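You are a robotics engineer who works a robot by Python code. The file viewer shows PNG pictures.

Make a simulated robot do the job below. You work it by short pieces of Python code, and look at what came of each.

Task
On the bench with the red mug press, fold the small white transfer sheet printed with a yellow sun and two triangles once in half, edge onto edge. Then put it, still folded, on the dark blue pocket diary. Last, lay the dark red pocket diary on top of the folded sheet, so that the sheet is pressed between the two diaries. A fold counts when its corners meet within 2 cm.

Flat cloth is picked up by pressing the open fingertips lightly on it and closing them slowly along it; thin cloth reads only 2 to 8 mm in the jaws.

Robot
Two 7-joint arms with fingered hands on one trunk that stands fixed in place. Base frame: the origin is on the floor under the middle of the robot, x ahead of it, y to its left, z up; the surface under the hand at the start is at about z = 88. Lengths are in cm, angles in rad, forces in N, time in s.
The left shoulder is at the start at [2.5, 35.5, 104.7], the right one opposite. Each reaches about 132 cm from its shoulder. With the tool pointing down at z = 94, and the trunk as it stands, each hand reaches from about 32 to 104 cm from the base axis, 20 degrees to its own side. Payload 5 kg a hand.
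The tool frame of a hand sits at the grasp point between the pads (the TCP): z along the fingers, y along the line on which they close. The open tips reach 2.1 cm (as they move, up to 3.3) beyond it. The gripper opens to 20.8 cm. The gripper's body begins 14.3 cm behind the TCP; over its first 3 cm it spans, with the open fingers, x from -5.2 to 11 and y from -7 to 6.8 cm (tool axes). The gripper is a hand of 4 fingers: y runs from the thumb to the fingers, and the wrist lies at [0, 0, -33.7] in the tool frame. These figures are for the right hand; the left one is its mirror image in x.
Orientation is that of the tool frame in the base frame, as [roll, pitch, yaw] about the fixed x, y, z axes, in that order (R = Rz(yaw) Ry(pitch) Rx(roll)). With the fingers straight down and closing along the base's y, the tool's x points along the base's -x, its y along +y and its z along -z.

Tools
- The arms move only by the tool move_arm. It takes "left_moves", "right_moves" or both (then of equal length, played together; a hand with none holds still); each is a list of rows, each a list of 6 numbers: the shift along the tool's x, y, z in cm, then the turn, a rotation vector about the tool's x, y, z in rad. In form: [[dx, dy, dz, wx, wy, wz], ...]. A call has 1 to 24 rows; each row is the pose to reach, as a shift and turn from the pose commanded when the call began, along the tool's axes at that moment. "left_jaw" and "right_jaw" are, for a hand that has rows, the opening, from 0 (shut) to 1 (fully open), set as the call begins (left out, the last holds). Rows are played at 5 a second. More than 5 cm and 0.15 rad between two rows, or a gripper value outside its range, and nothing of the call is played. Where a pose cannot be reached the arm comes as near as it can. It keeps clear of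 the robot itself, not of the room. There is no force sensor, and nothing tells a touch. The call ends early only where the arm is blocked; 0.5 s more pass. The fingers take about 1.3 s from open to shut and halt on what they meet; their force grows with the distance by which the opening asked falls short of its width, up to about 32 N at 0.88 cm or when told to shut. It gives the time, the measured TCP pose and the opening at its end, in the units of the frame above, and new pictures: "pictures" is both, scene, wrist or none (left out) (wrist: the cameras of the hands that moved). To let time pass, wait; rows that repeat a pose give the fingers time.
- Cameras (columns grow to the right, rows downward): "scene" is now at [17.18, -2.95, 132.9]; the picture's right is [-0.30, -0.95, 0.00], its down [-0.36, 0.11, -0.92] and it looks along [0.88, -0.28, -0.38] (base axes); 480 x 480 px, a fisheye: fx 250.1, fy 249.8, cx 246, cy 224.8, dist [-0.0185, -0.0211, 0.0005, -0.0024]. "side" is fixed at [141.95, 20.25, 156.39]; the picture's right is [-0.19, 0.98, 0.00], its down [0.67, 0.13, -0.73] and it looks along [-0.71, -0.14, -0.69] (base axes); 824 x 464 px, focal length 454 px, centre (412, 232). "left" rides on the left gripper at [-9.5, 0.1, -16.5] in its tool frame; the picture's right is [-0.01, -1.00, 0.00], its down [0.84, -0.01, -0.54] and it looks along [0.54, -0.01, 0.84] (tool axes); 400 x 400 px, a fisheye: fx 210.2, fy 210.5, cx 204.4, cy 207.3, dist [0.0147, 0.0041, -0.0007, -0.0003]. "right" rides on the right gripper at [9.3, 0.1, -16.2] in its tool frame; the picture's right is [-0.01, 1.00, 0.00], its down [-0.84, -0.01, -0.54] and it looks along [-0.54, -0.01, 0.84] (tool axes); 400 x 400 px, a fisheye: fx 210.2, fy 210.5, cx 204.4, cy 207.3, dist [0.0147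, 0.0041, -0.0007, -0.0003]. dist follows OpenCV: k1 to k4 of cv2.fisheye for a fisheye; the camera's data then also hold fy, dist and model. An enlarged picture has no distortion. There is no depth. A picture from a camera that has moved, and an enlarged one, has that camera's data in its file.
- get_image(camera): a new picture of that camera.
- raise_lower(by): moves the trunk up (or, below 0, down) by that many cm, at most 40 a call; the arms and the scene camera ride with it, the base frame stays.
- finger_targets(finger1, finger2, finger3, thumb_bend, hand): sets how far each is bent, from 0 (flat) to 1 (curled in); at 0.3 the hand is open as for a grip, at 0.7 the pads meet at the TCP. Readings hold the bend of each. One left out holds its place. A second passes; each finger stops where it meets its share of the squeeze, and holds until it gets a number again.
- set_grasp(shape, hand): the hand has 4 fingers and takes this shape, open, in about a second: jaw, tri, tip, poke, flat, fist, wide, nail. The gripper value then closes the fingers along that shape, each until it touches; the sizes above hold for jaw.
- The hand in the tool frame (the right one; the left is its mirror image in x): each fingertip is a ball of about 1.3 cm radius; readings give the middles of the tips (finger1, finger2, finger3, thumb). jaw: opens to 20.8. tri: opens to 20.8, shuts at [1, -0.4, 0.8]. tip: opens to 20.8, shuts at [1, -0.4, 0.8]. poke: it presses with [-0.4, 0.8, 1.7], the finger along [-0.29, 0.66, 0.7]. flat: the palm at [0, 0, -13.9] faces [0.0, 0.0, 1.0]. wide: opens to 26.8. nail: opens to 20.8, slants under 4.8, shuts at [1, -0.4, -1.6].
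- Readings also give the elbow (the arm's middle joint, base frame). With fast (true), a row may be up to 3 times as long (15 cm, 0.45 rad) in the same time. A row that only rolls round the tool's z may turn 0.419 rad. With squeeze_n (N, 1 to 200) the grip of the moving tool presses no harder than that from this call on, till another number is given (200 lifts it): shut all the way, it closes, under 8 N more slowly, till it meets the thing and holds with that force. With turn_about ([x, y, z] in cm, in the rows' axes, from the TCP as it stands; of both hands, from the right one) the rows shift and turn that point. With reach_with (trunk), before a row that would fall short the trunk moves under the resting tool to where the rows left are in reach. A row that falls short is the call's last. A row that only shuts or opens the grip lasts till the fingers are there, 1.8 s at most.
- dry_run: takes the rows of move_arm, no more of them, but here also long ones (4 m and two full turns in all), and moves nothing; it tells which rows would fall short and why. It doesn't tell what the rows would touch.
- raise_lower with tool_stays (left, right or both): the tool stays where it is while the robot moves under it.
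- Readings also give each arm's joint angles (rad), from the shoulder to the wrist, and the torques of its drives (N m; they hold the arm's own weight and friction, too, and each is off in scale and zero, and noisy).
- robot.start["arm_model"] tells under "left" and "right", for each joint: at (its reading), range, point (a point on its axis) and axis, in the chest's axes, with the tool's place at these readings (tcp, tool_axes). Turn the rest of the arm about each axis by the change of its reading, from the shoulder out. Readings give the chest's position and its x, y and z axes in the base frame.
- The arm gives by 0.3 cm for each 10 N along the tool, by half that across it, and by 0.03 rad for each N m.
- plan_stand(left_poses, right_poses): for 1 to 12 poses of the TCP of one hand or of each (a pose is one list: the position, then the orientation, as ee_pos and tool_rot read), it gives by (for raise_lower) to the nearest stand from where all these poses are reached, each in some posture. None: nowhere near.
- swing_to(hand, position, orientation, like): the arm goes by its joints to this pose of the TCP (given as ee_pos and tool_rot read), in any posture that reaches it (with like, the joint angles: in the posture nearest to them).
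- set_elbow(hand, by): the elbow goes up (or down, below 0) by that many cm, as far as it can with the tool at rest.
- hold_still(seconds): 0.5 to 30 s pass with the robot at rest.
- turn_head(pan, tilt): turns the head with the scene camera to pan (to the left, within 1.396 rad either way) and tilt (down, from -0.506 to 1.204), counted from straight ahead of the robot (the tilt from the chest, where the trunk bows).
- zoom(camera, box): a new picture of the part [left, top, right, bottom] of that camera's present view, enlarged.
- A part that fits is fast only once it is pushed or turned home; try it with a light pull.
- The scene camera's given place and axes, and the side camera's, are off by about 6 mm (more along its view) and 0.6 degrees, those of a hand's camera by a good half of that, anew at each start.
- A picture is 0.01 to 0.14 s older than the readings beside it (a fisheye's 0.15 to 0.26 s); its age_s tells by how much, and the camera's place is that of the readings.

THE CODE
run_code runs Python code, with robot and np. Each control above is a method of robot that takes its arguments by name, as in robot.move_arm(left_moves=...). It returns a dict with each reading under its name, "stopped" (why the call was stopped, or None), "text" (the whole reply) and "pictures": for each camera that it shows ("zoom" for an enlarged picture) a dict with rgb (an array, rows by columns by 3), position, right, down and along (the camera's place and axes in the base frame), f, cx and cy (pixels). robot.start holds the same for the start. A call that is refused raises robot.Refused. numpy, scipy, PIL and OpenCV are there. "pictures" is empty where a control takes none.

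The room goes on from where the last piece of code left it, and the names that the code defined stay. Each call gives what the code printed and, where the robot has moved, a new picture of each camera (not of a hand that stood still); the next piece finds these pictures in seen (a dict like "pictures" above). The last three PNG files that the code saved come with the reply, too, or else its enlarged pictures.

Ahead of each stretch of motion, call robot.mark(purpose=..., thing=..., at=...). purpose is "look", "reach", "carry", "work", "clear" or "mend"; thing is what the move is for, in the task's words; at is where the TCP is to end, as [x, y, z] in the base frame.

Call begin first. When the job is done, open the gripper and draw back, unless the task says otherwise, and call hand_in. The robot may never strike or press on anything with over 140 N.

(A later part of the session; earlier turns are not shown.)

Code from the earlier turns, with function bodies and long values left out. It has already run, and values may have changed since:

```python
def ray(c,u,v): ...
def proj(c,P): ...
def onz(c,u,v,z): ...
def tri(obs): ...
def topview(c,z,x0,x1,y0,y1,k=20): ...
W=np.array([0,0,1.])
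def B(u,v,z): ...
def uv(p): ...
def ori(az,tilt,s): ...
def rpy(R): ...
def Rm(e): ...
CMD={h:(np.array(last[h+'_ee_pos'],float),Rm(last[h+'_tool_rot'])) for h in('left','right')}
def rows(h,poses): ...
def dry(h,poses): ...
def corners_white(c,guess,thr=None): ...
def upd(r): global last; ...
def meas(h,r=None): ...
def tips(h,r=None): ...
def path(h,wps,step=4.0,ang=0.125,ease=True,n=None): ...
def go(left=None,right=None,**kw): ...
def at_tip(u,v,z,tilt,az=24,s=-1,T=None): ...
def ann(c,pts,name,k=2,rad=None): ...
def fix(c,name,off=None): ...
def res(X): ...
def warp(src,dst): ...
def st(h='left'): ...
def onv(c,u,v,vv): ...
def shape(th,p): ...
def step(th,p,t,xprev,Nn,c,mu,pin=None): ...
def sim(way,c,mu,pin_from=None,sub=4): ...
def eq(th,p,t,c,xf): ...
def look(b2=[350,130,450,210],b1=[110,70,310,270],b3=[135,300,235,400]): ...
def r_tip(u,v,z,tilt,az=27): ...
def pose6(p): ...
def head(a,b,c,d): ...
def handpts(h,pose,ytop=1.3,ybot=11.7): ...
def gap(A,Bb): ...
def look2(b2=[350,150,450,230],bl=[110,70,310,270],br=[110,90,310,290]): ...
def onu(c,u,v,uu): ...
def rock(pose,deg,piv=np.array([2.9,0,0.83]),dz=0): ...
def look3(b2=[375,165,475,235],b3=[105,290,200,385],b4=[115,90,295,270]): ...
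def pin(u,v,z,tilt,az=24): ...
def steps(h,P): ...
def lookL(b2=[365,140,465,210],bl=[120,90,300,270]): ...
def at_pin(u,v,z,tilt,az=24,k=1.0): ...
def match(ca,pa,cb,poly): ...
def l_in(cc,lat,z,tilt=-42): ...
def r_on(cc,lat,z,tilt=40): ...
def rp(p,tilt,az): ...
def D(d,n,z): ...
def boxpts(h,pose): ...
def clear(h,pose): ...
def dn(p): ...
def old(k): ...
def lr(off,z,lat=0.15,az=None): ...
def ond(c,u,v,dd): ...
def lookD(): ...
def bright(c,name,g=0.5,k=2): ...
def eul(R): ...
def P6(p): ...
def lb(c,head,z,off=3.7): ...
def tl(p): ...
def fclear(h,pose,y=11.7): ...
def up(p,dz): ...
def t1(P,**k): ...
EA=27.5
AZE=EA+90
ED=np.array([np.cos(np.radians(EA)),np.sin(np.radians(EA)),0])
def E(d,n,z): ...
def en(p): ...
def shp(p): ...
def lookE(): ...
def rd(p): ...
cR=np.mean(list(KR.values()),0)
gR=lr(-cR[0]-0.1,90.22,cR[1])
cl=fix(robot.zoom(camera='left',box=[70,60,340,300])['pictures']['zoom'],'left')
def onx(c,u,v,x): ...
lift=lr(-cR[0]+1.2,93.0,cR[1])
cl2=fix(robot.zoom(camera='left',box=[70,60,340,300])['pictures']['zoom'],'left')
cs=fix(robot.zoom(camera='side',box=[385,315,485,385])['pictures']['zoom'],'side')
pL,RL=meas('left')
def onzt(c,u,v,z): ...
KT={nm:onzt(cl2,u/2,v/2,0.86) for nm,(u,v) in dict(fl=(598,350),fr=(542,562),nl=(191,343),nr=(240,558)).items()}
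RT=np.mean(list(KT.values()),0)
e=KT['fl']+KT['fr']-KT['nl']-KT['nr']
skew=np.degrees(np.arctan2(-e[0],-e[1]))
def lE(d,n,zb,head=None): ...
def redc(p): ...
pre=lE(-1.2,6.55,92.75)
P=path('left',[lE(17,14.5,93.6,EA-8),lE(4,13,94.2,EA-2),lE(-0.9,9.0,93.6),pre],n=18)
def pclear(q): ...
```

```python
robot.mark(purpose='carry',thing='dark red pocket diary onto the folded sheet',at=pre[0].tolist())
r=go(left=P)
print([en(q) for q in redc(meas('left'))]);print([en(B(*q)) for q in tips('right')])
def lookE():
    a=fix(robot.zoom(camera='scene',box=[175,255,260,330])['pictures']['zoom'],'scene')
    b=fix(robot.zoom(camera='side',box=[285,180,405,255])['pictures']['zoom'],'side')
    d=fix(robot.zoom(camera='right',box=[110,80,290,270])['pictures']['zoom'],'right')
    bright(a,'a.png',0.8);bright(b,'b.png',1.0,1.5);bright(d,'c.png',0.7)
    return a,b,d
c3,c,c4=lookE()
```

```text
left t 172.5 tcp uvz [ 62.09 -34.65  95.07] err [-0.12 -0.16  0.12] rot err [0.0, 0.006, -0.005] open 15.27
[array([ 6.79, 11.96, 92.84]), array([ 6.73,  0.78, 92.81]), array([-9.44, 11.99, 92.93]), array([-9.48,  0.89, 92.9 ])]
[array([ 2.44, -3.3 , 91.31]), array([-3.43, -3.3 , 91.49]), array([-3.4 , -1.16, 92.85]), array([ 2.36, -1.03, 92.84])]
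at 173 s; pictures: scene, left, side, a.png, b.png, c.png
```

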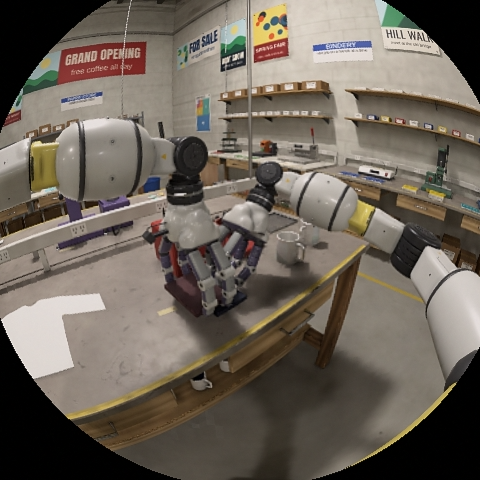

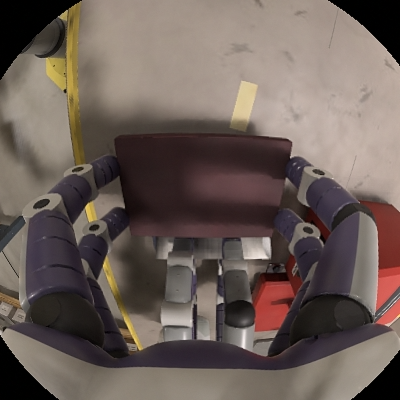

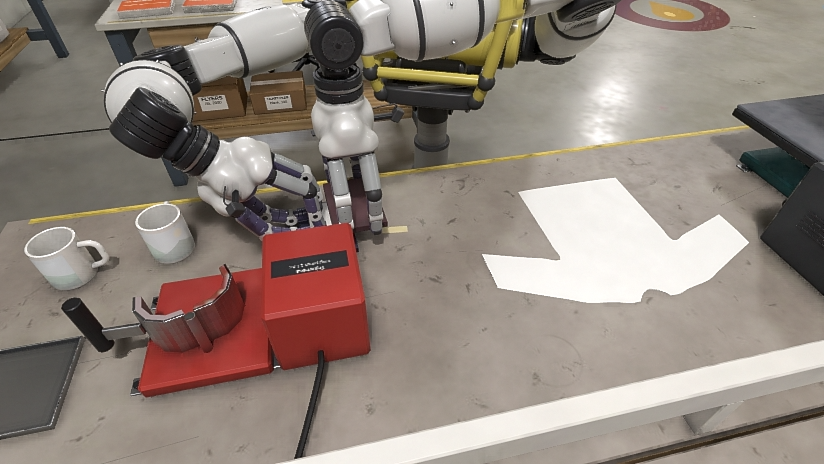

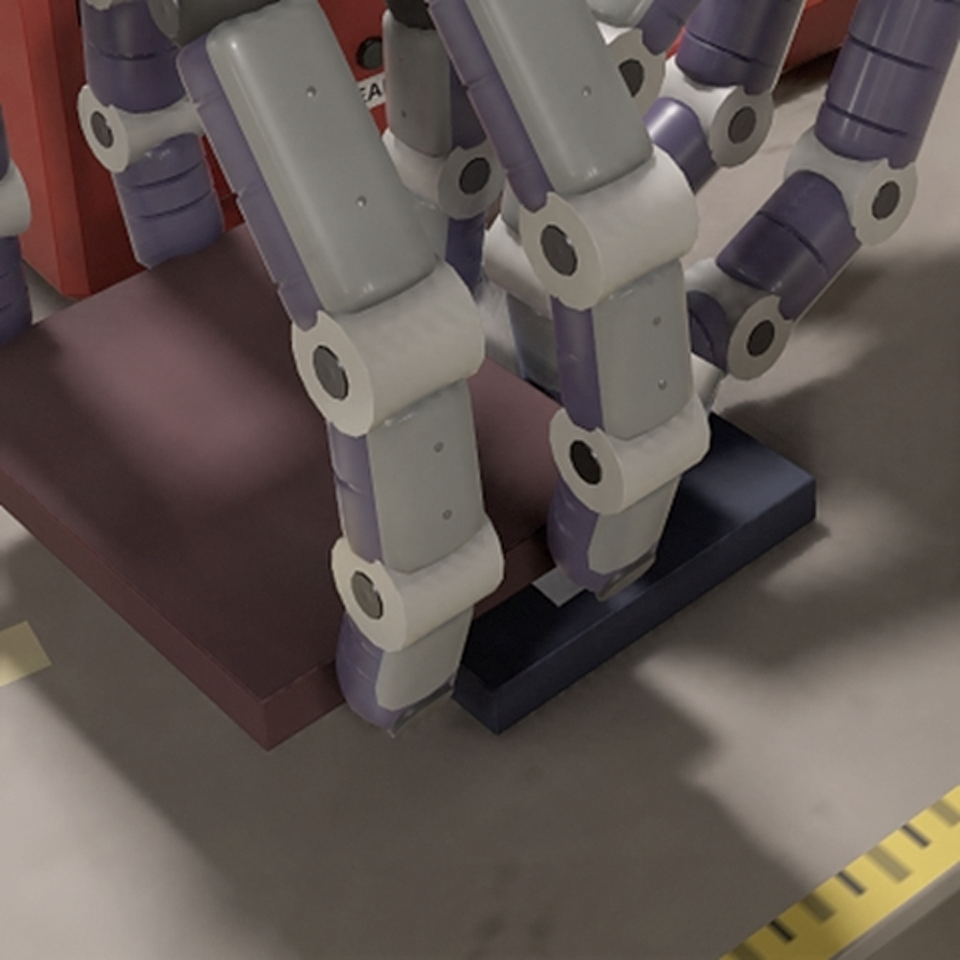

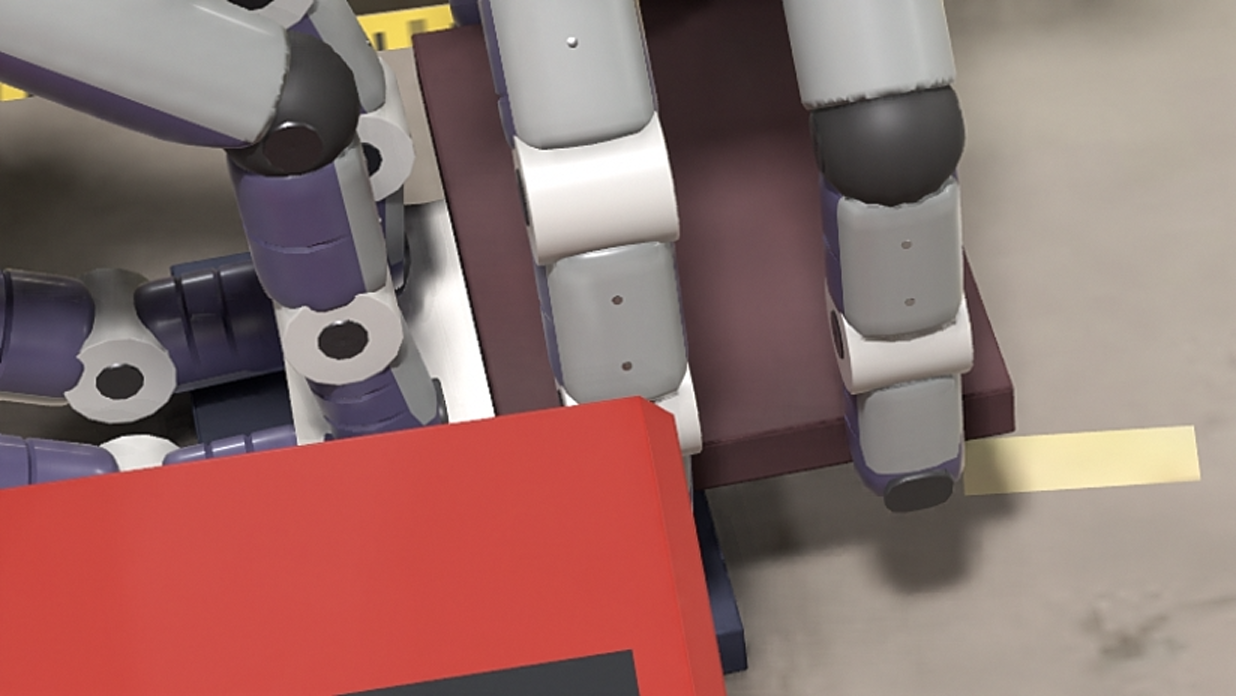

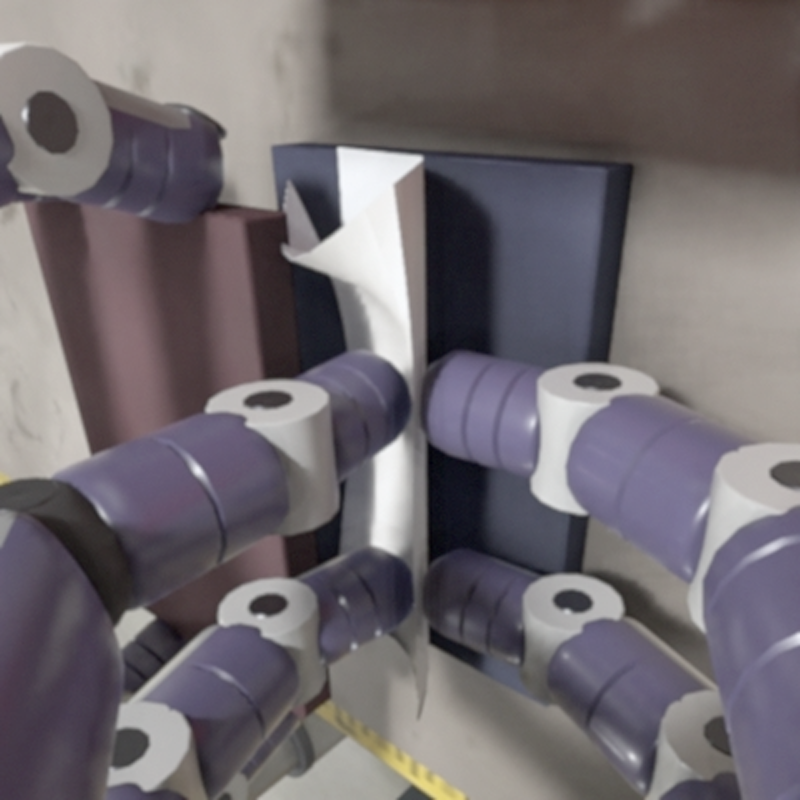

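```python
cr=fix(robot.zoom(camera='right',box=[150,95,220,165])['pictures']['zoom'],'right');bright(cr,'c.png',0.7)
cl=fix(robot.zoom(camera='left',box=[220,205,300,285])['pictures']['zoom'],'left');bright(cl,'a.png',0.7)
k=redc(meas('left'))
ann(cr,[k[1],k[1]+1.34*W,k[1]-2*ED,E(7.72,5.5,89.5)],'b.png',2)
```

```text
at 173 s; pictures: c.png, a.png, b.png
```

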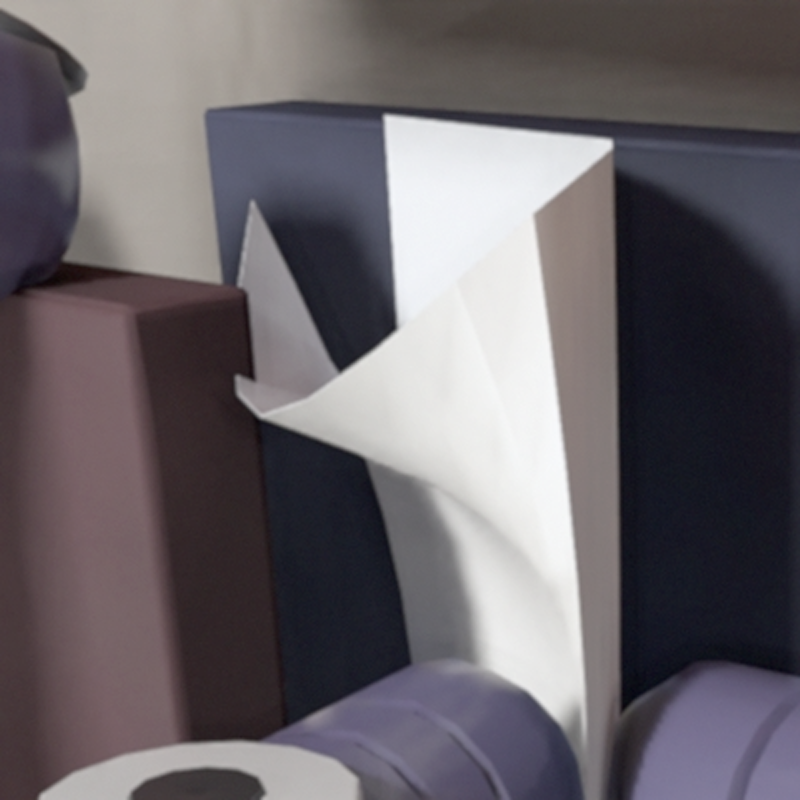

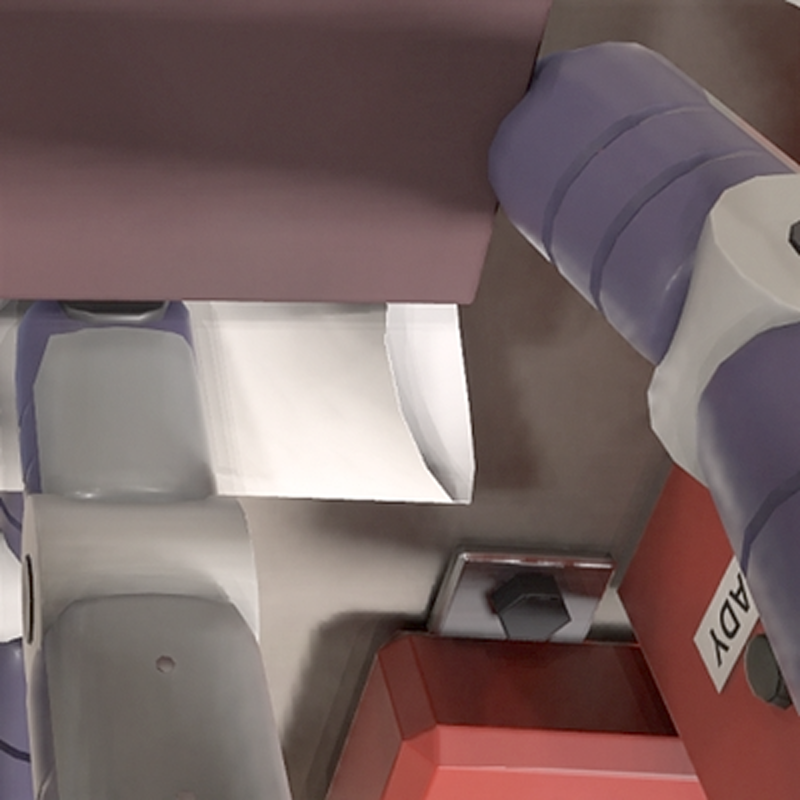

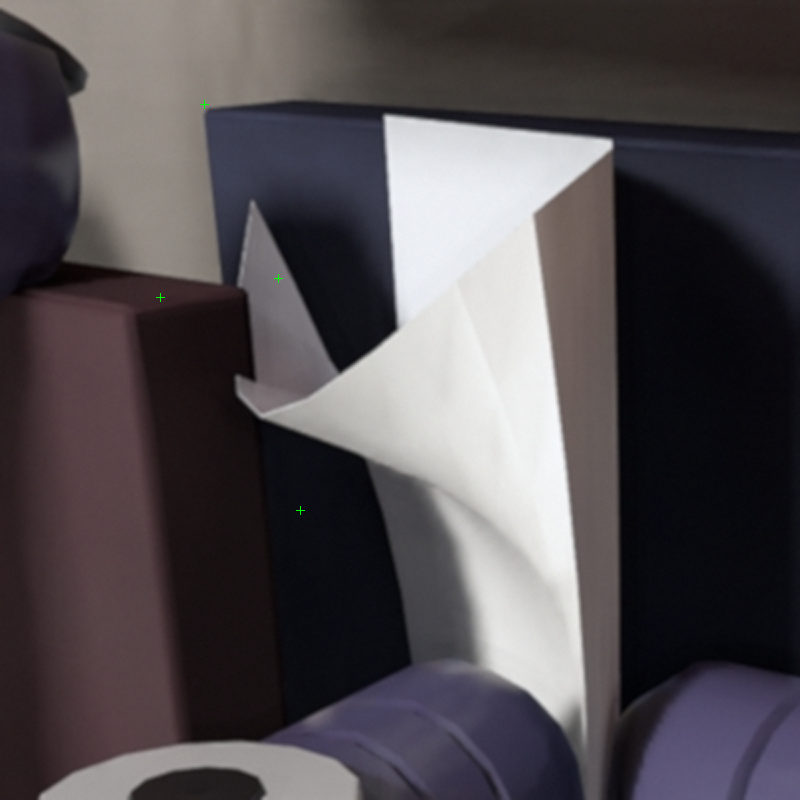

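```python
s1=lE(0.45,6.4,91.0)
robot.mark(purpose='carry',thing='dark red pocket diary onto the folded sheet',at=s1[0].tolist())
r=go(left=path('left',[lE(-0.4,6.5,92.2),s1],n=5,ease=False))
print([en(q) for q in redc(meas('left'))]);print([en(B(*q)) for q in tips('right')])
c3,c,c4=lookE()
cr=fix(robot.zoom(camera='right',box=[150,85,220,165])['pictures']['zoom'],'right');bright(cr,'b.png',0.7)
```

```text
left t 174.0 tcp uvz [ 63.79 -34.53  93.25] err [-0.08  0.01  0.05] rot err [-0.002, 0.005, -0.005] open 15.26
[array([ 8.5 , 11.96, 91.01]), array([ 8.44,  0.79, 91.  ]), array([-7.73, 12.  , 91.1 ]), array([-7.77,  0.9 , 91.09])]
[array([ 2.45, -3.3 , 91.3 ]), array([-3.42, -3.3 , 91.48]), array([-3.4 , -1.16, 92.83]), array([ 2.36, -1.04, 92.83])]
at 174 s; pictures: scene, left, side, a.png, c.png, b.png
```

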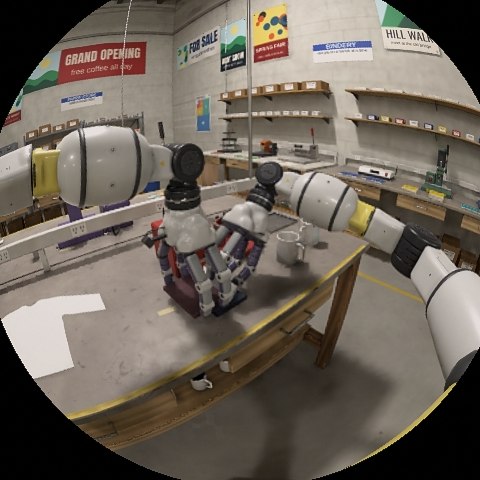

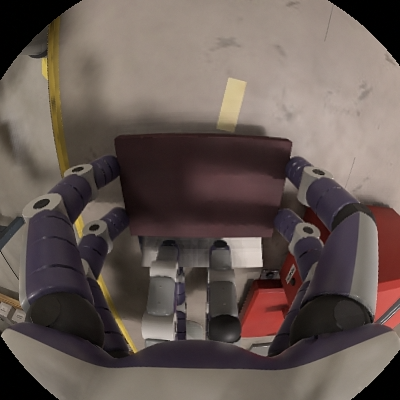

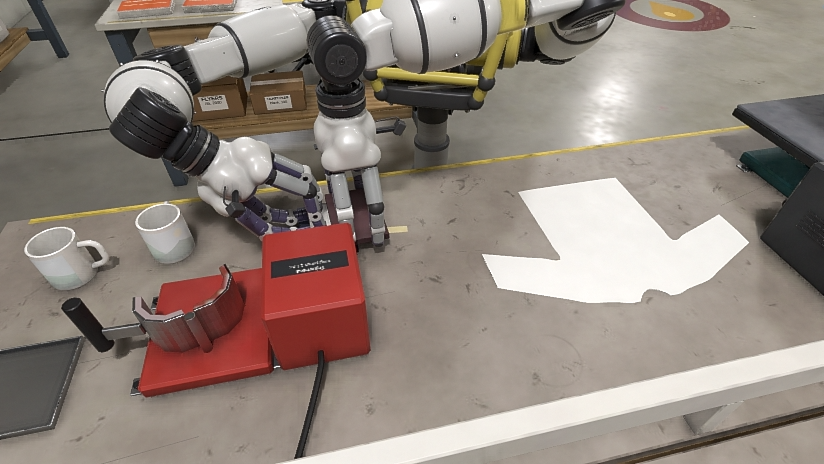

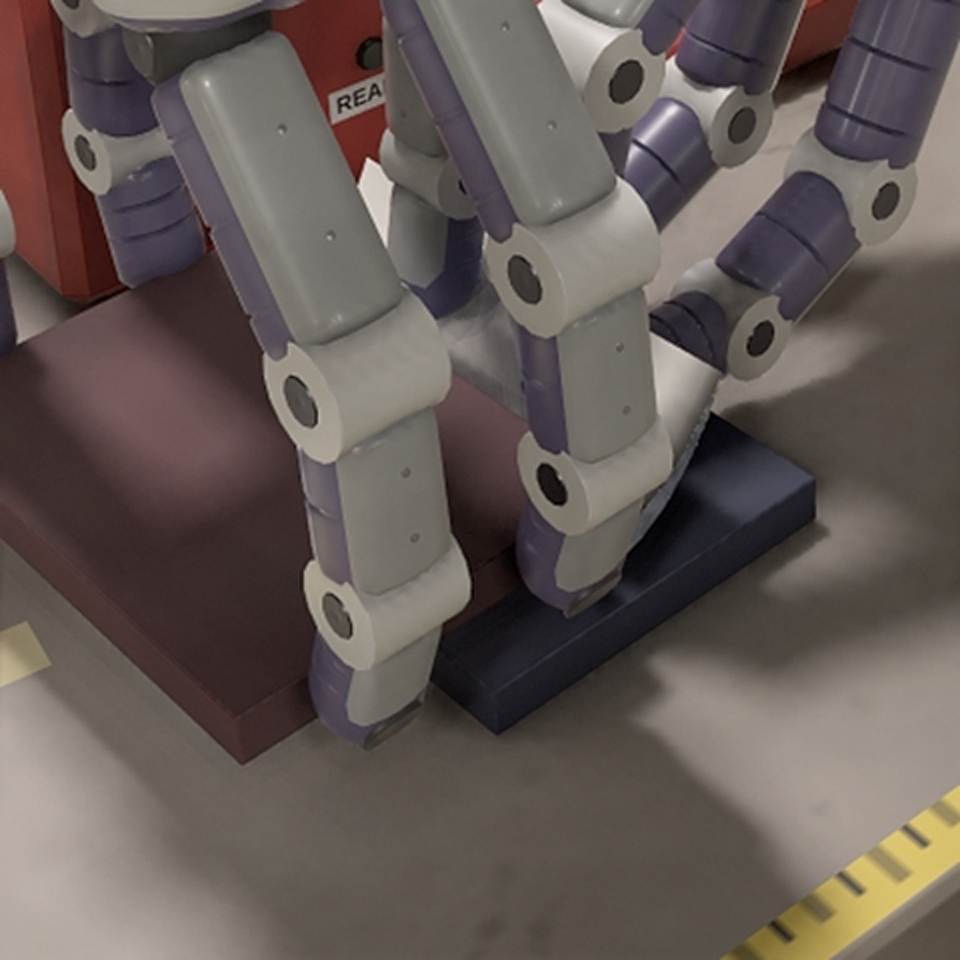

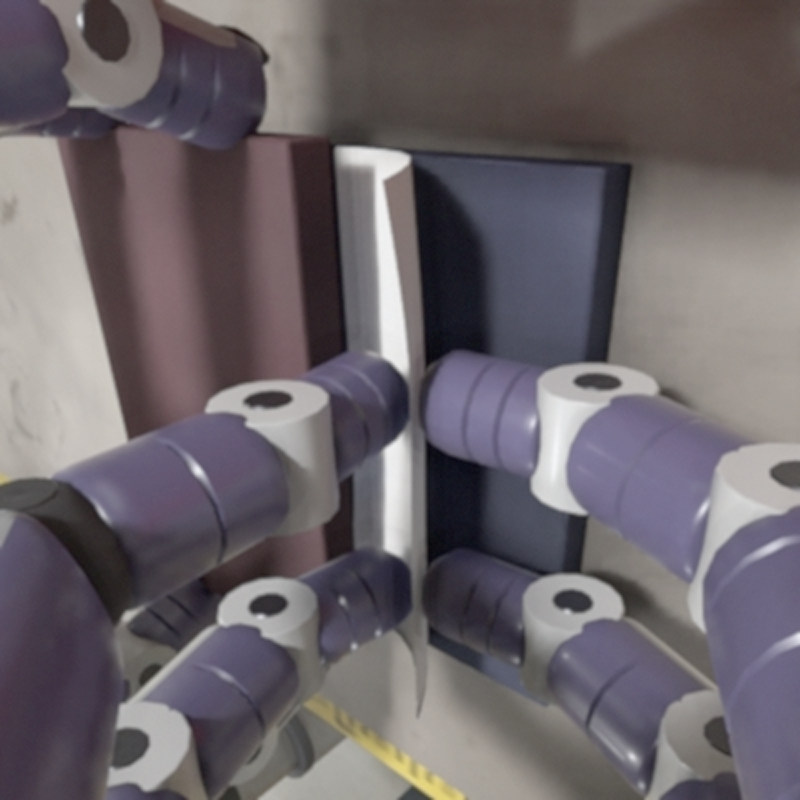

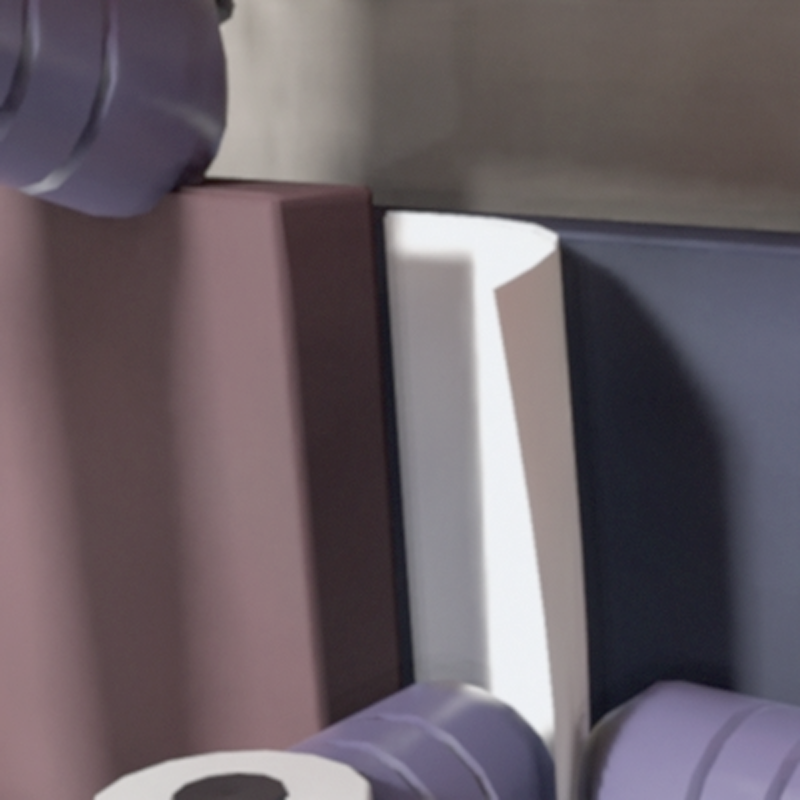

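```python
pin=lE(0.0,5.7,89.62)
robot.mark(purpose='carry',thing='dark red pocket diary onto the folded sheet',at=pin[0].tolist())
r=go(left=path('left',[lE(0.05,5.8,90.4),pin],n=5,ease=False))
print([en(q) for q in redc(meas('left'))]);print([en(B(*q)) for q in tips('right')]);st('left')
c3,c,c4=lookE()
```

```text
left t 175.2 tcp uvz [ 63.33 -35.47  92.08] err [-0.13 -0.21  0.26] rot err [-0.003, 0.0, -0.005] open 15.26
[array([ 7.99, 11.04, 89.86]), array([ 7.93, -0.13, 89.88]), array([-8.24, 11.08, 89.88]), array([-8.28, -0.02, 89.9 ])]
[array([ 2.48, -3.3 , 91.29]), array([-3.39, -3.29, 91.47]), array([-3.37, -1.15, 92.83]), array([ 2.39, -1.03, 92.82])]
[0.41, 0.41, 0.4, 0.41] [[-2.88, 8.75, 0.9], [2.86, 8.7, 0.7], [2.94, -9.23, 0.81], [-3.01, -9.23, 0.86]] tq [63.1, 6.98, 18.9, -12.12, 0.66, -0.51, 1.04]
[[ 54.42 -33.12  91.19]
 [ 54.81 -38.84  91.4 ]
 [ 72.71 -37.87  91.26]
 [ 72.36 -31.93  91.2 ]]
at 175 s; pictures: scene, left, side, a.png, b.png, c.png
```

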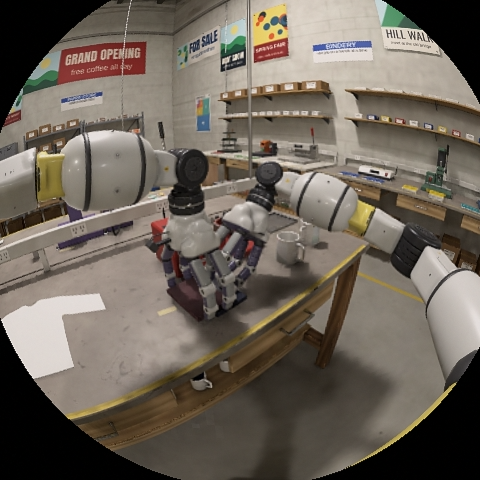

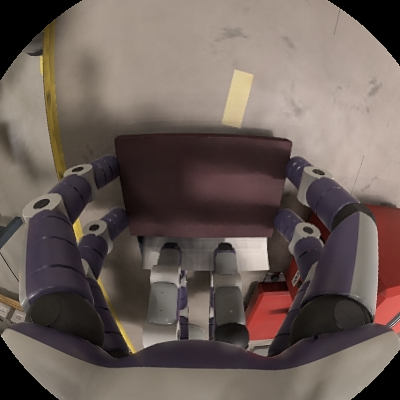

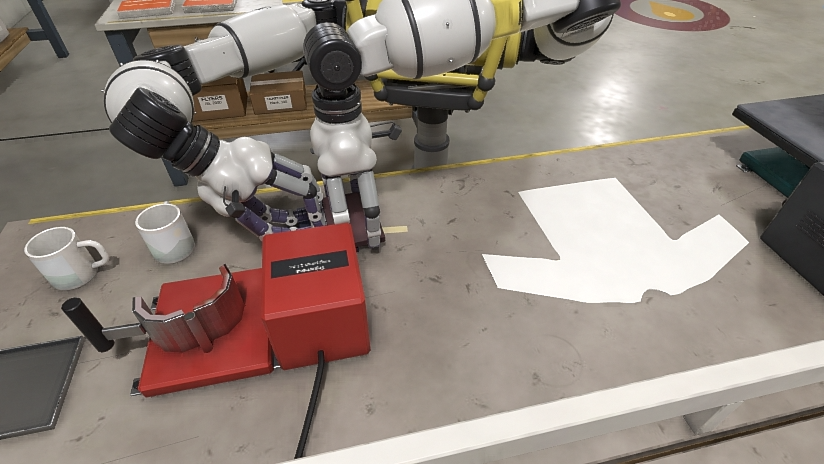

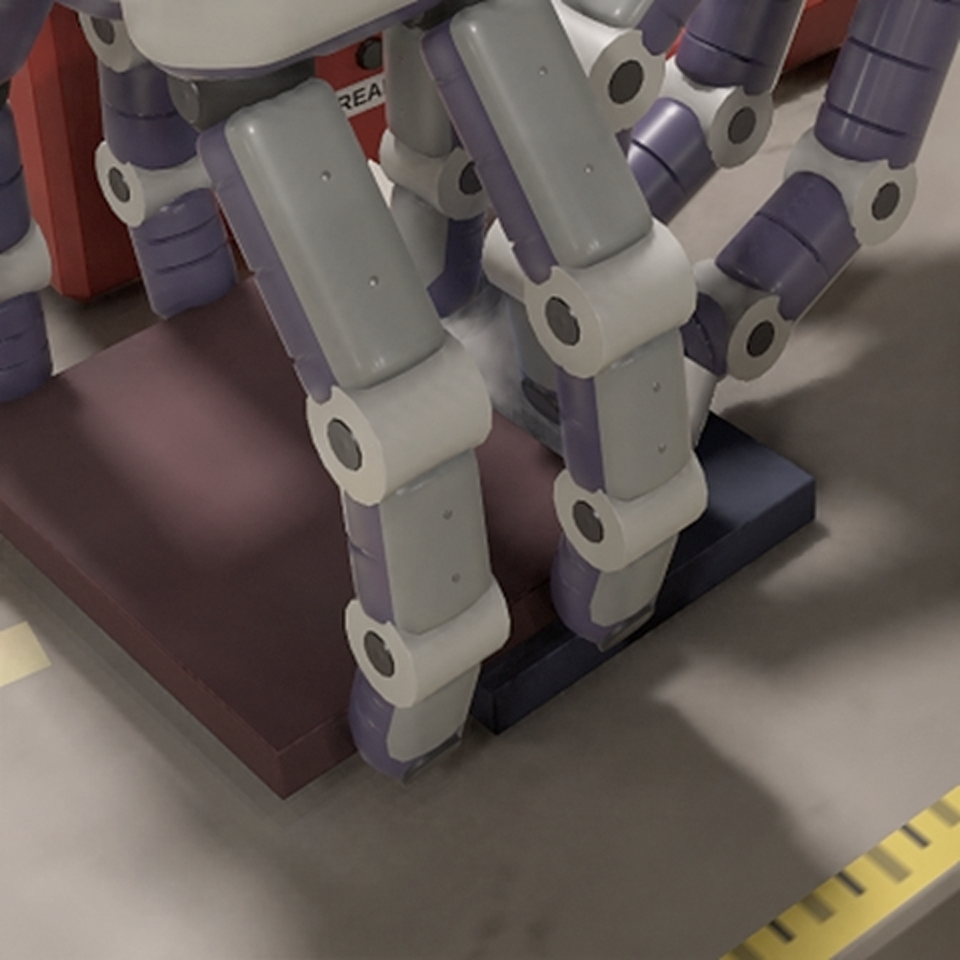

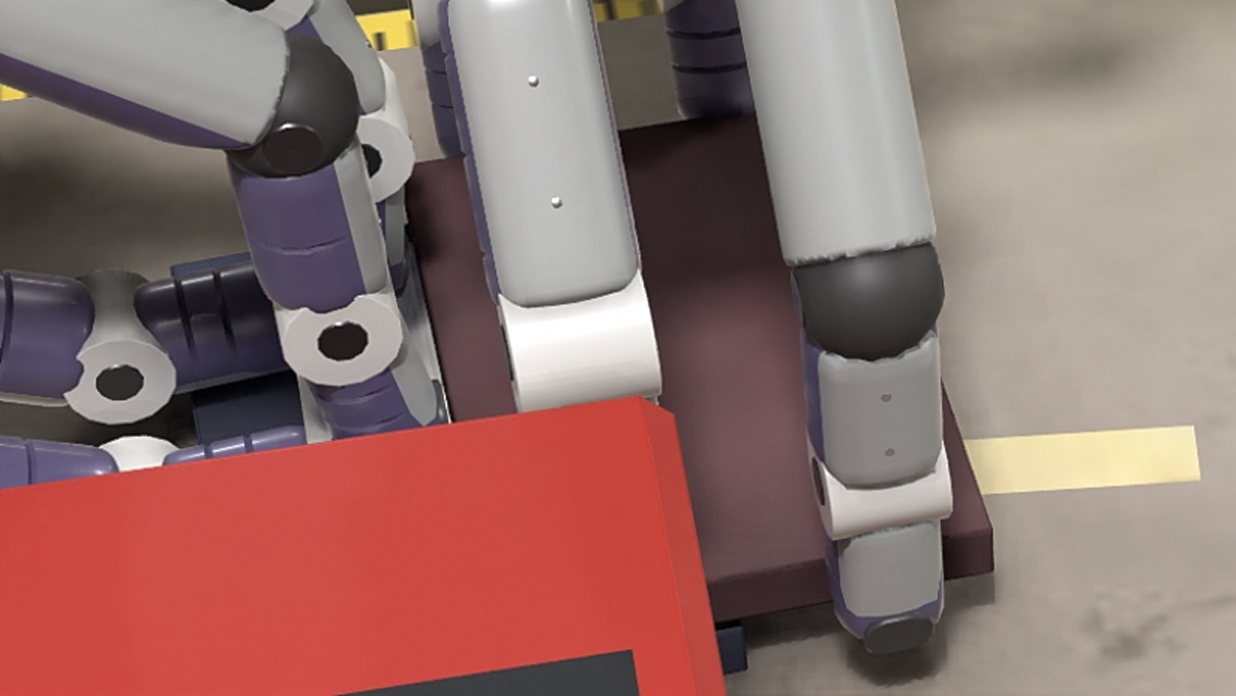

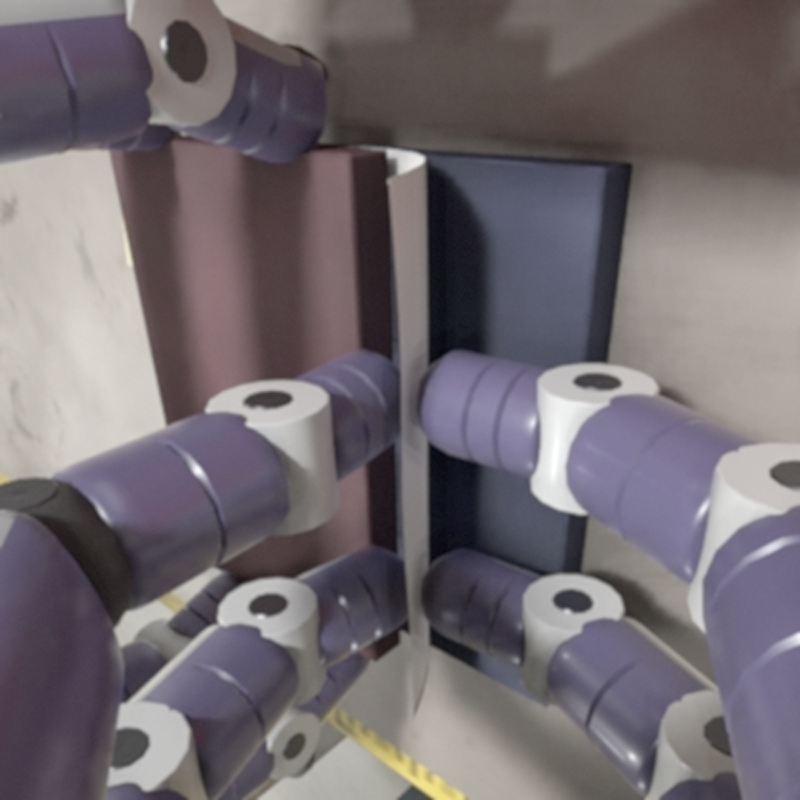

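```python
rel=rp(E(0.0,-6.2,92.6),40,AZE)
P=[rp(E(0.15,-2.3,92.5),40,AZE)]*2
sv=CMD['right'];CMD['right']=P[-1];P+=path('right',[rel],n=6);CMD['right']=sv
print([clear('right',p) for p in P],steps('right',P))
robot.mark(purpose='clear',thing='folded transfer sheet',at=rel[0].tolist())
r=go(right=P,right_jaw=0.085)
print(r['right_shape'],[en(B(*q)) for q in tips('right')])
c3,c,c4=lookE()
cl=fix(robot.zoom(camera='left',box=[110,190,300,300])['pictures']['zoom'],'left');bright(cl,'b.png',0.7)
```

```text
[(np.float64(7.4), np.float64(3.8)), (np.float64(7.4), np.float64(3.8)), (np.float64(7.1), np.float64(3.8)), (np.float64(6.6), np.float64(3.9)), (np.float64(6.1), np.float64(4.3)), (np.float64(5.3), np.float64(4.7)), (np.float64(4.7), np.float64(5.2)), (np.float64(4.5), np.float64(5.5))] (np.float64(0.89), 0.0)
right t 177.1 tcp uvz [ 63.78 -47.9   93.02] err [ 0.19  0.05 -0.15] rot err [0.004, 0.001, 0.006] open 1.93
jaw [array([ 2.39, -7.97, 91.01]), array([-3.51, -7.95, 90.92]), array([-3.53, -4.7 , 93.78]), array([ 2.32, -4.61, 93.85])]
at 177 s; pictures: scene, right, side, a.png, c.png, b.png
```

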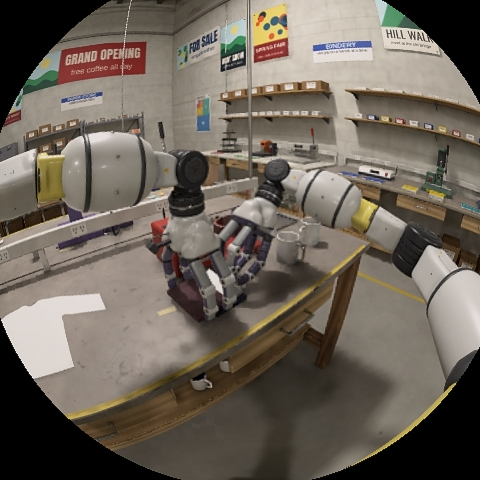

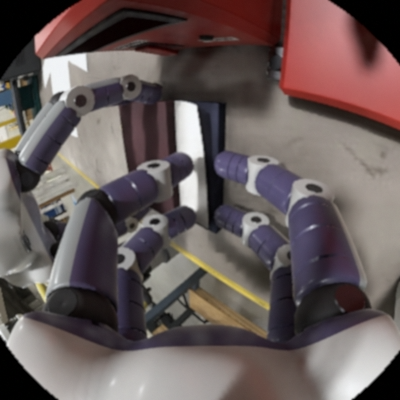

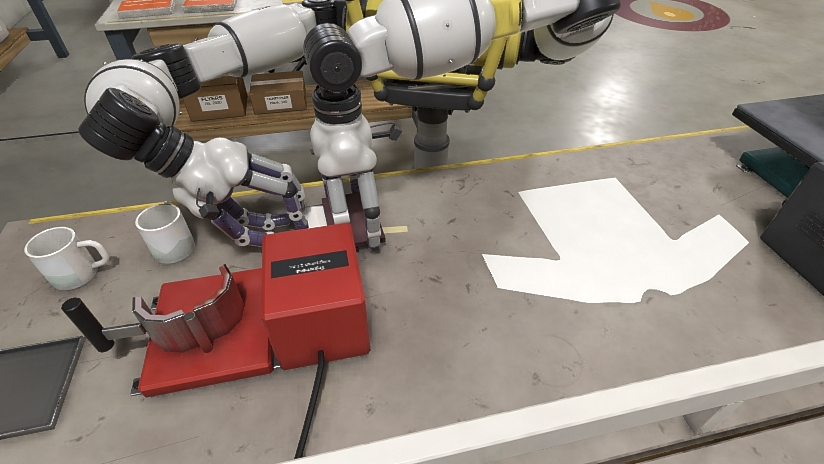

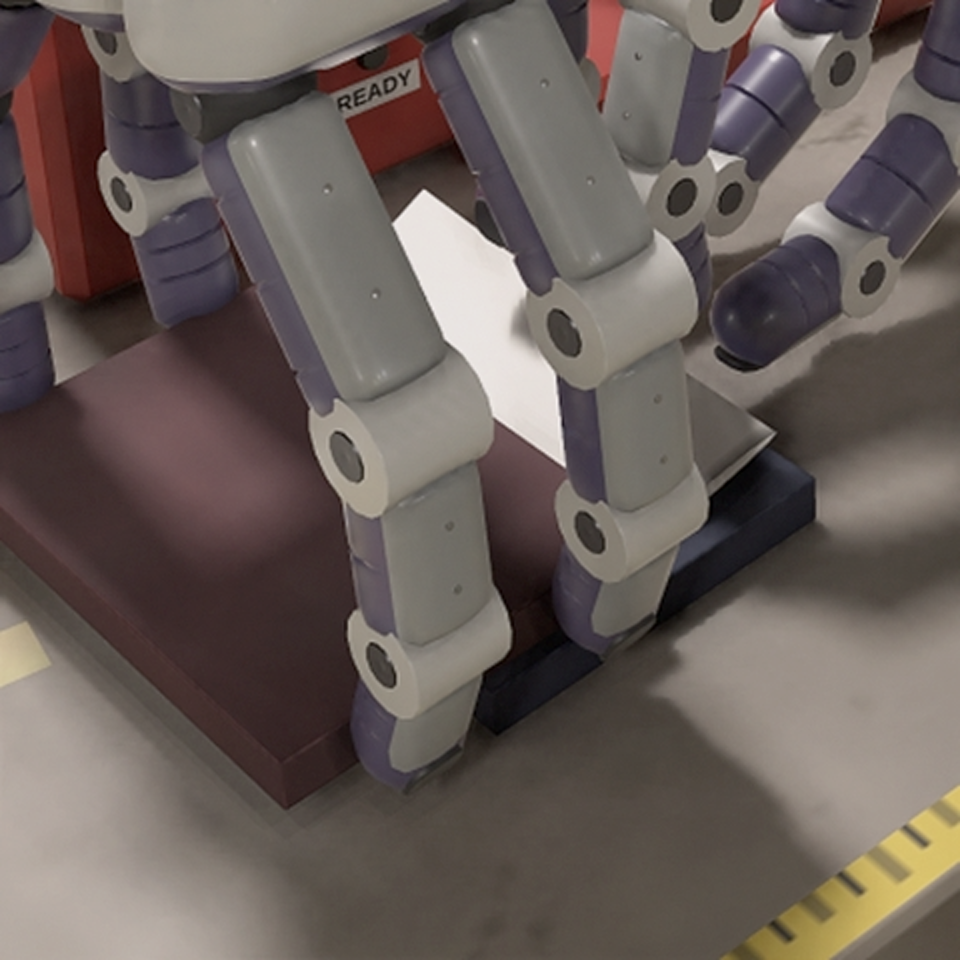

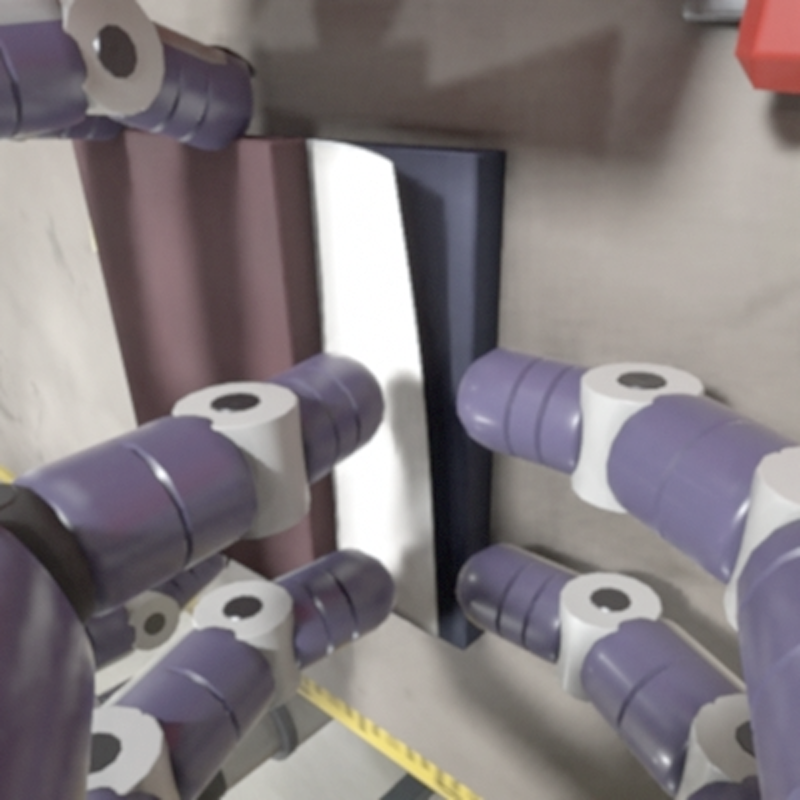

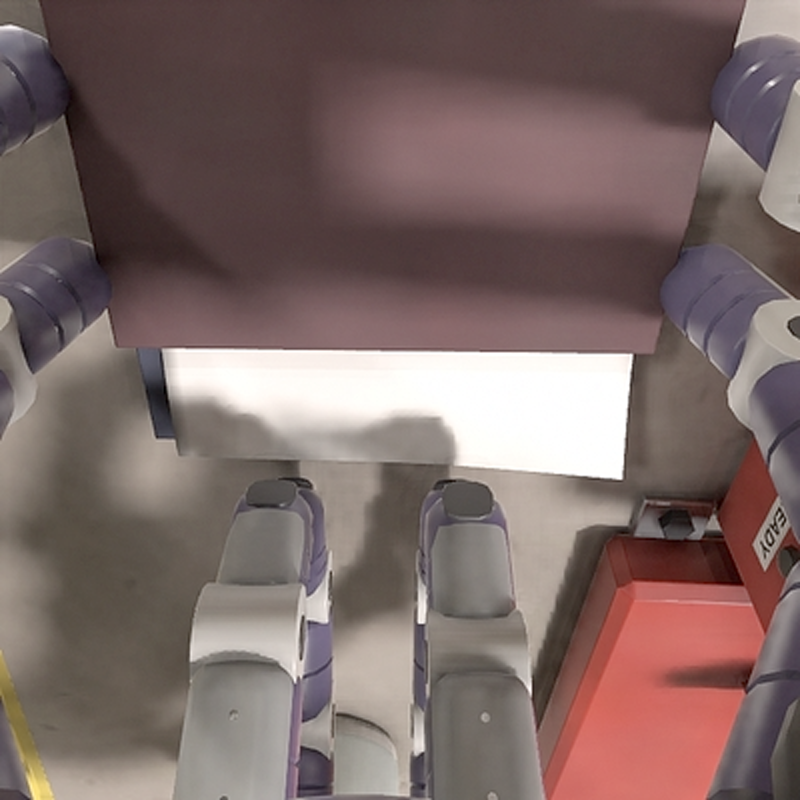

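```python
for nm,o in dict(foldnear=[(c3,777/2,434/2),(c4,439/2,640/2),(cl,178/2,455/2)],foldfar=[(c3,425/2,189/2),(c4,393/2,162/2),(cl,623/2,479/2)],foldmid=[(c4,425/2,380/2),(cl,465/2,466/2)]).items():
    p,e=tri(o);print(nm,en(p),e)
print([en(q) for q in redc(meas('left'))]);st('left')
cz=fix(robot.zoom(camera='scene',box=[228,278,256,306])['pictures']['zoom'],'scene');bright(cz,'a.png',0.6)
```

```text
foldnear [-7.23 -5.28 90.47] [0.26, 0.33, 0.18]
foldfar [ 7.73 -4.8  91.65] [0.16, 0.27, 0.15]
foldmid [ 2.36 -5.2  90.85] [0.35, 0.35]
[array([ 8.03, 11.2 , 89.68]), array([ 7.97,  0.03, 89.68]), array([-8.2 , 11.24, 89.74]), array([-8.24,  0.14, 89.74])]
[0.41, 0.41, 0.4, 0.41] [[-2.88, 8.75, 0.9], [2.86, 8.7, 0.7], [2.94, -9.23, 0.81], [-3.01, -9.23, 0.86]] tq [64.64, 6.85, 18.92, -11.72, 0.93, -0.64, 0.82]
[[ 54.46 -32.96  91.04]
 [ 54.84 -38.68  91.24]
 [ 72.75 -37.71  91.07]
 [ 72.4  -31.77  91.02]]
at 177 s; pictures: a.png
```

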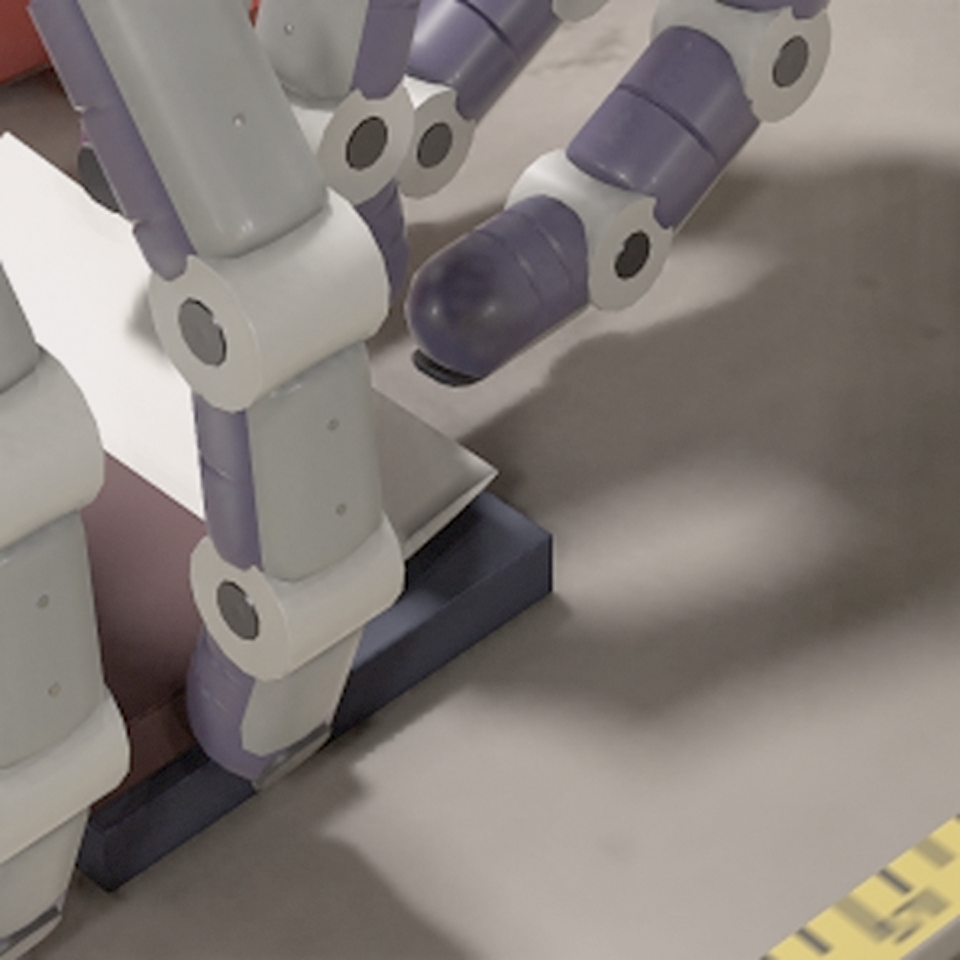

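```python
s2=lE(0.1,3.6,91.0)
robot.mark(purpose='carry',thing='dark red pocket diary onto the folded sheet',at=lE(0.1,0,89.7)[0].tolist())
P=path('left',[lE(0.05,5.6,90.5),lE(0.1,5.0,90.95),s2],n=6,ease=False)
print([round(gap(handpts('left',p,9.6,9.6),handpts('right',CMD['right'],2.2,2.2)),1) for p in P+[lE(0.1,0,91)]])
r=go(left=P)
print([en(q) for q in redc(meas('left'))])
c3,c,c4=lookE()
cl=fix(robot.zoom(camera='left',box=[110,190,300,300])['pictures']['zoom'],'left');bright(cl,'b.png',0.7)
```

```text
[6.2, 6.2, 5.9, 5.5, 5.1, 4.7, 1.8]
left t 178.8 tcp uvz [ 63.62 -37.37  93.29] err [-0.07 -0.01  0.09] rot err [-0.003, 0.003, -0.003] open 15.26
[array([ 8.16,  9.16, 91.05]), array([ 8.12, -2.02, 91.07]), array([-8.08,  9.16, 91.11]), array([-8.09, -1.94, 91.12])]
at 179 s; pictures: scene, left, side, a.png, c.png, b.png
```

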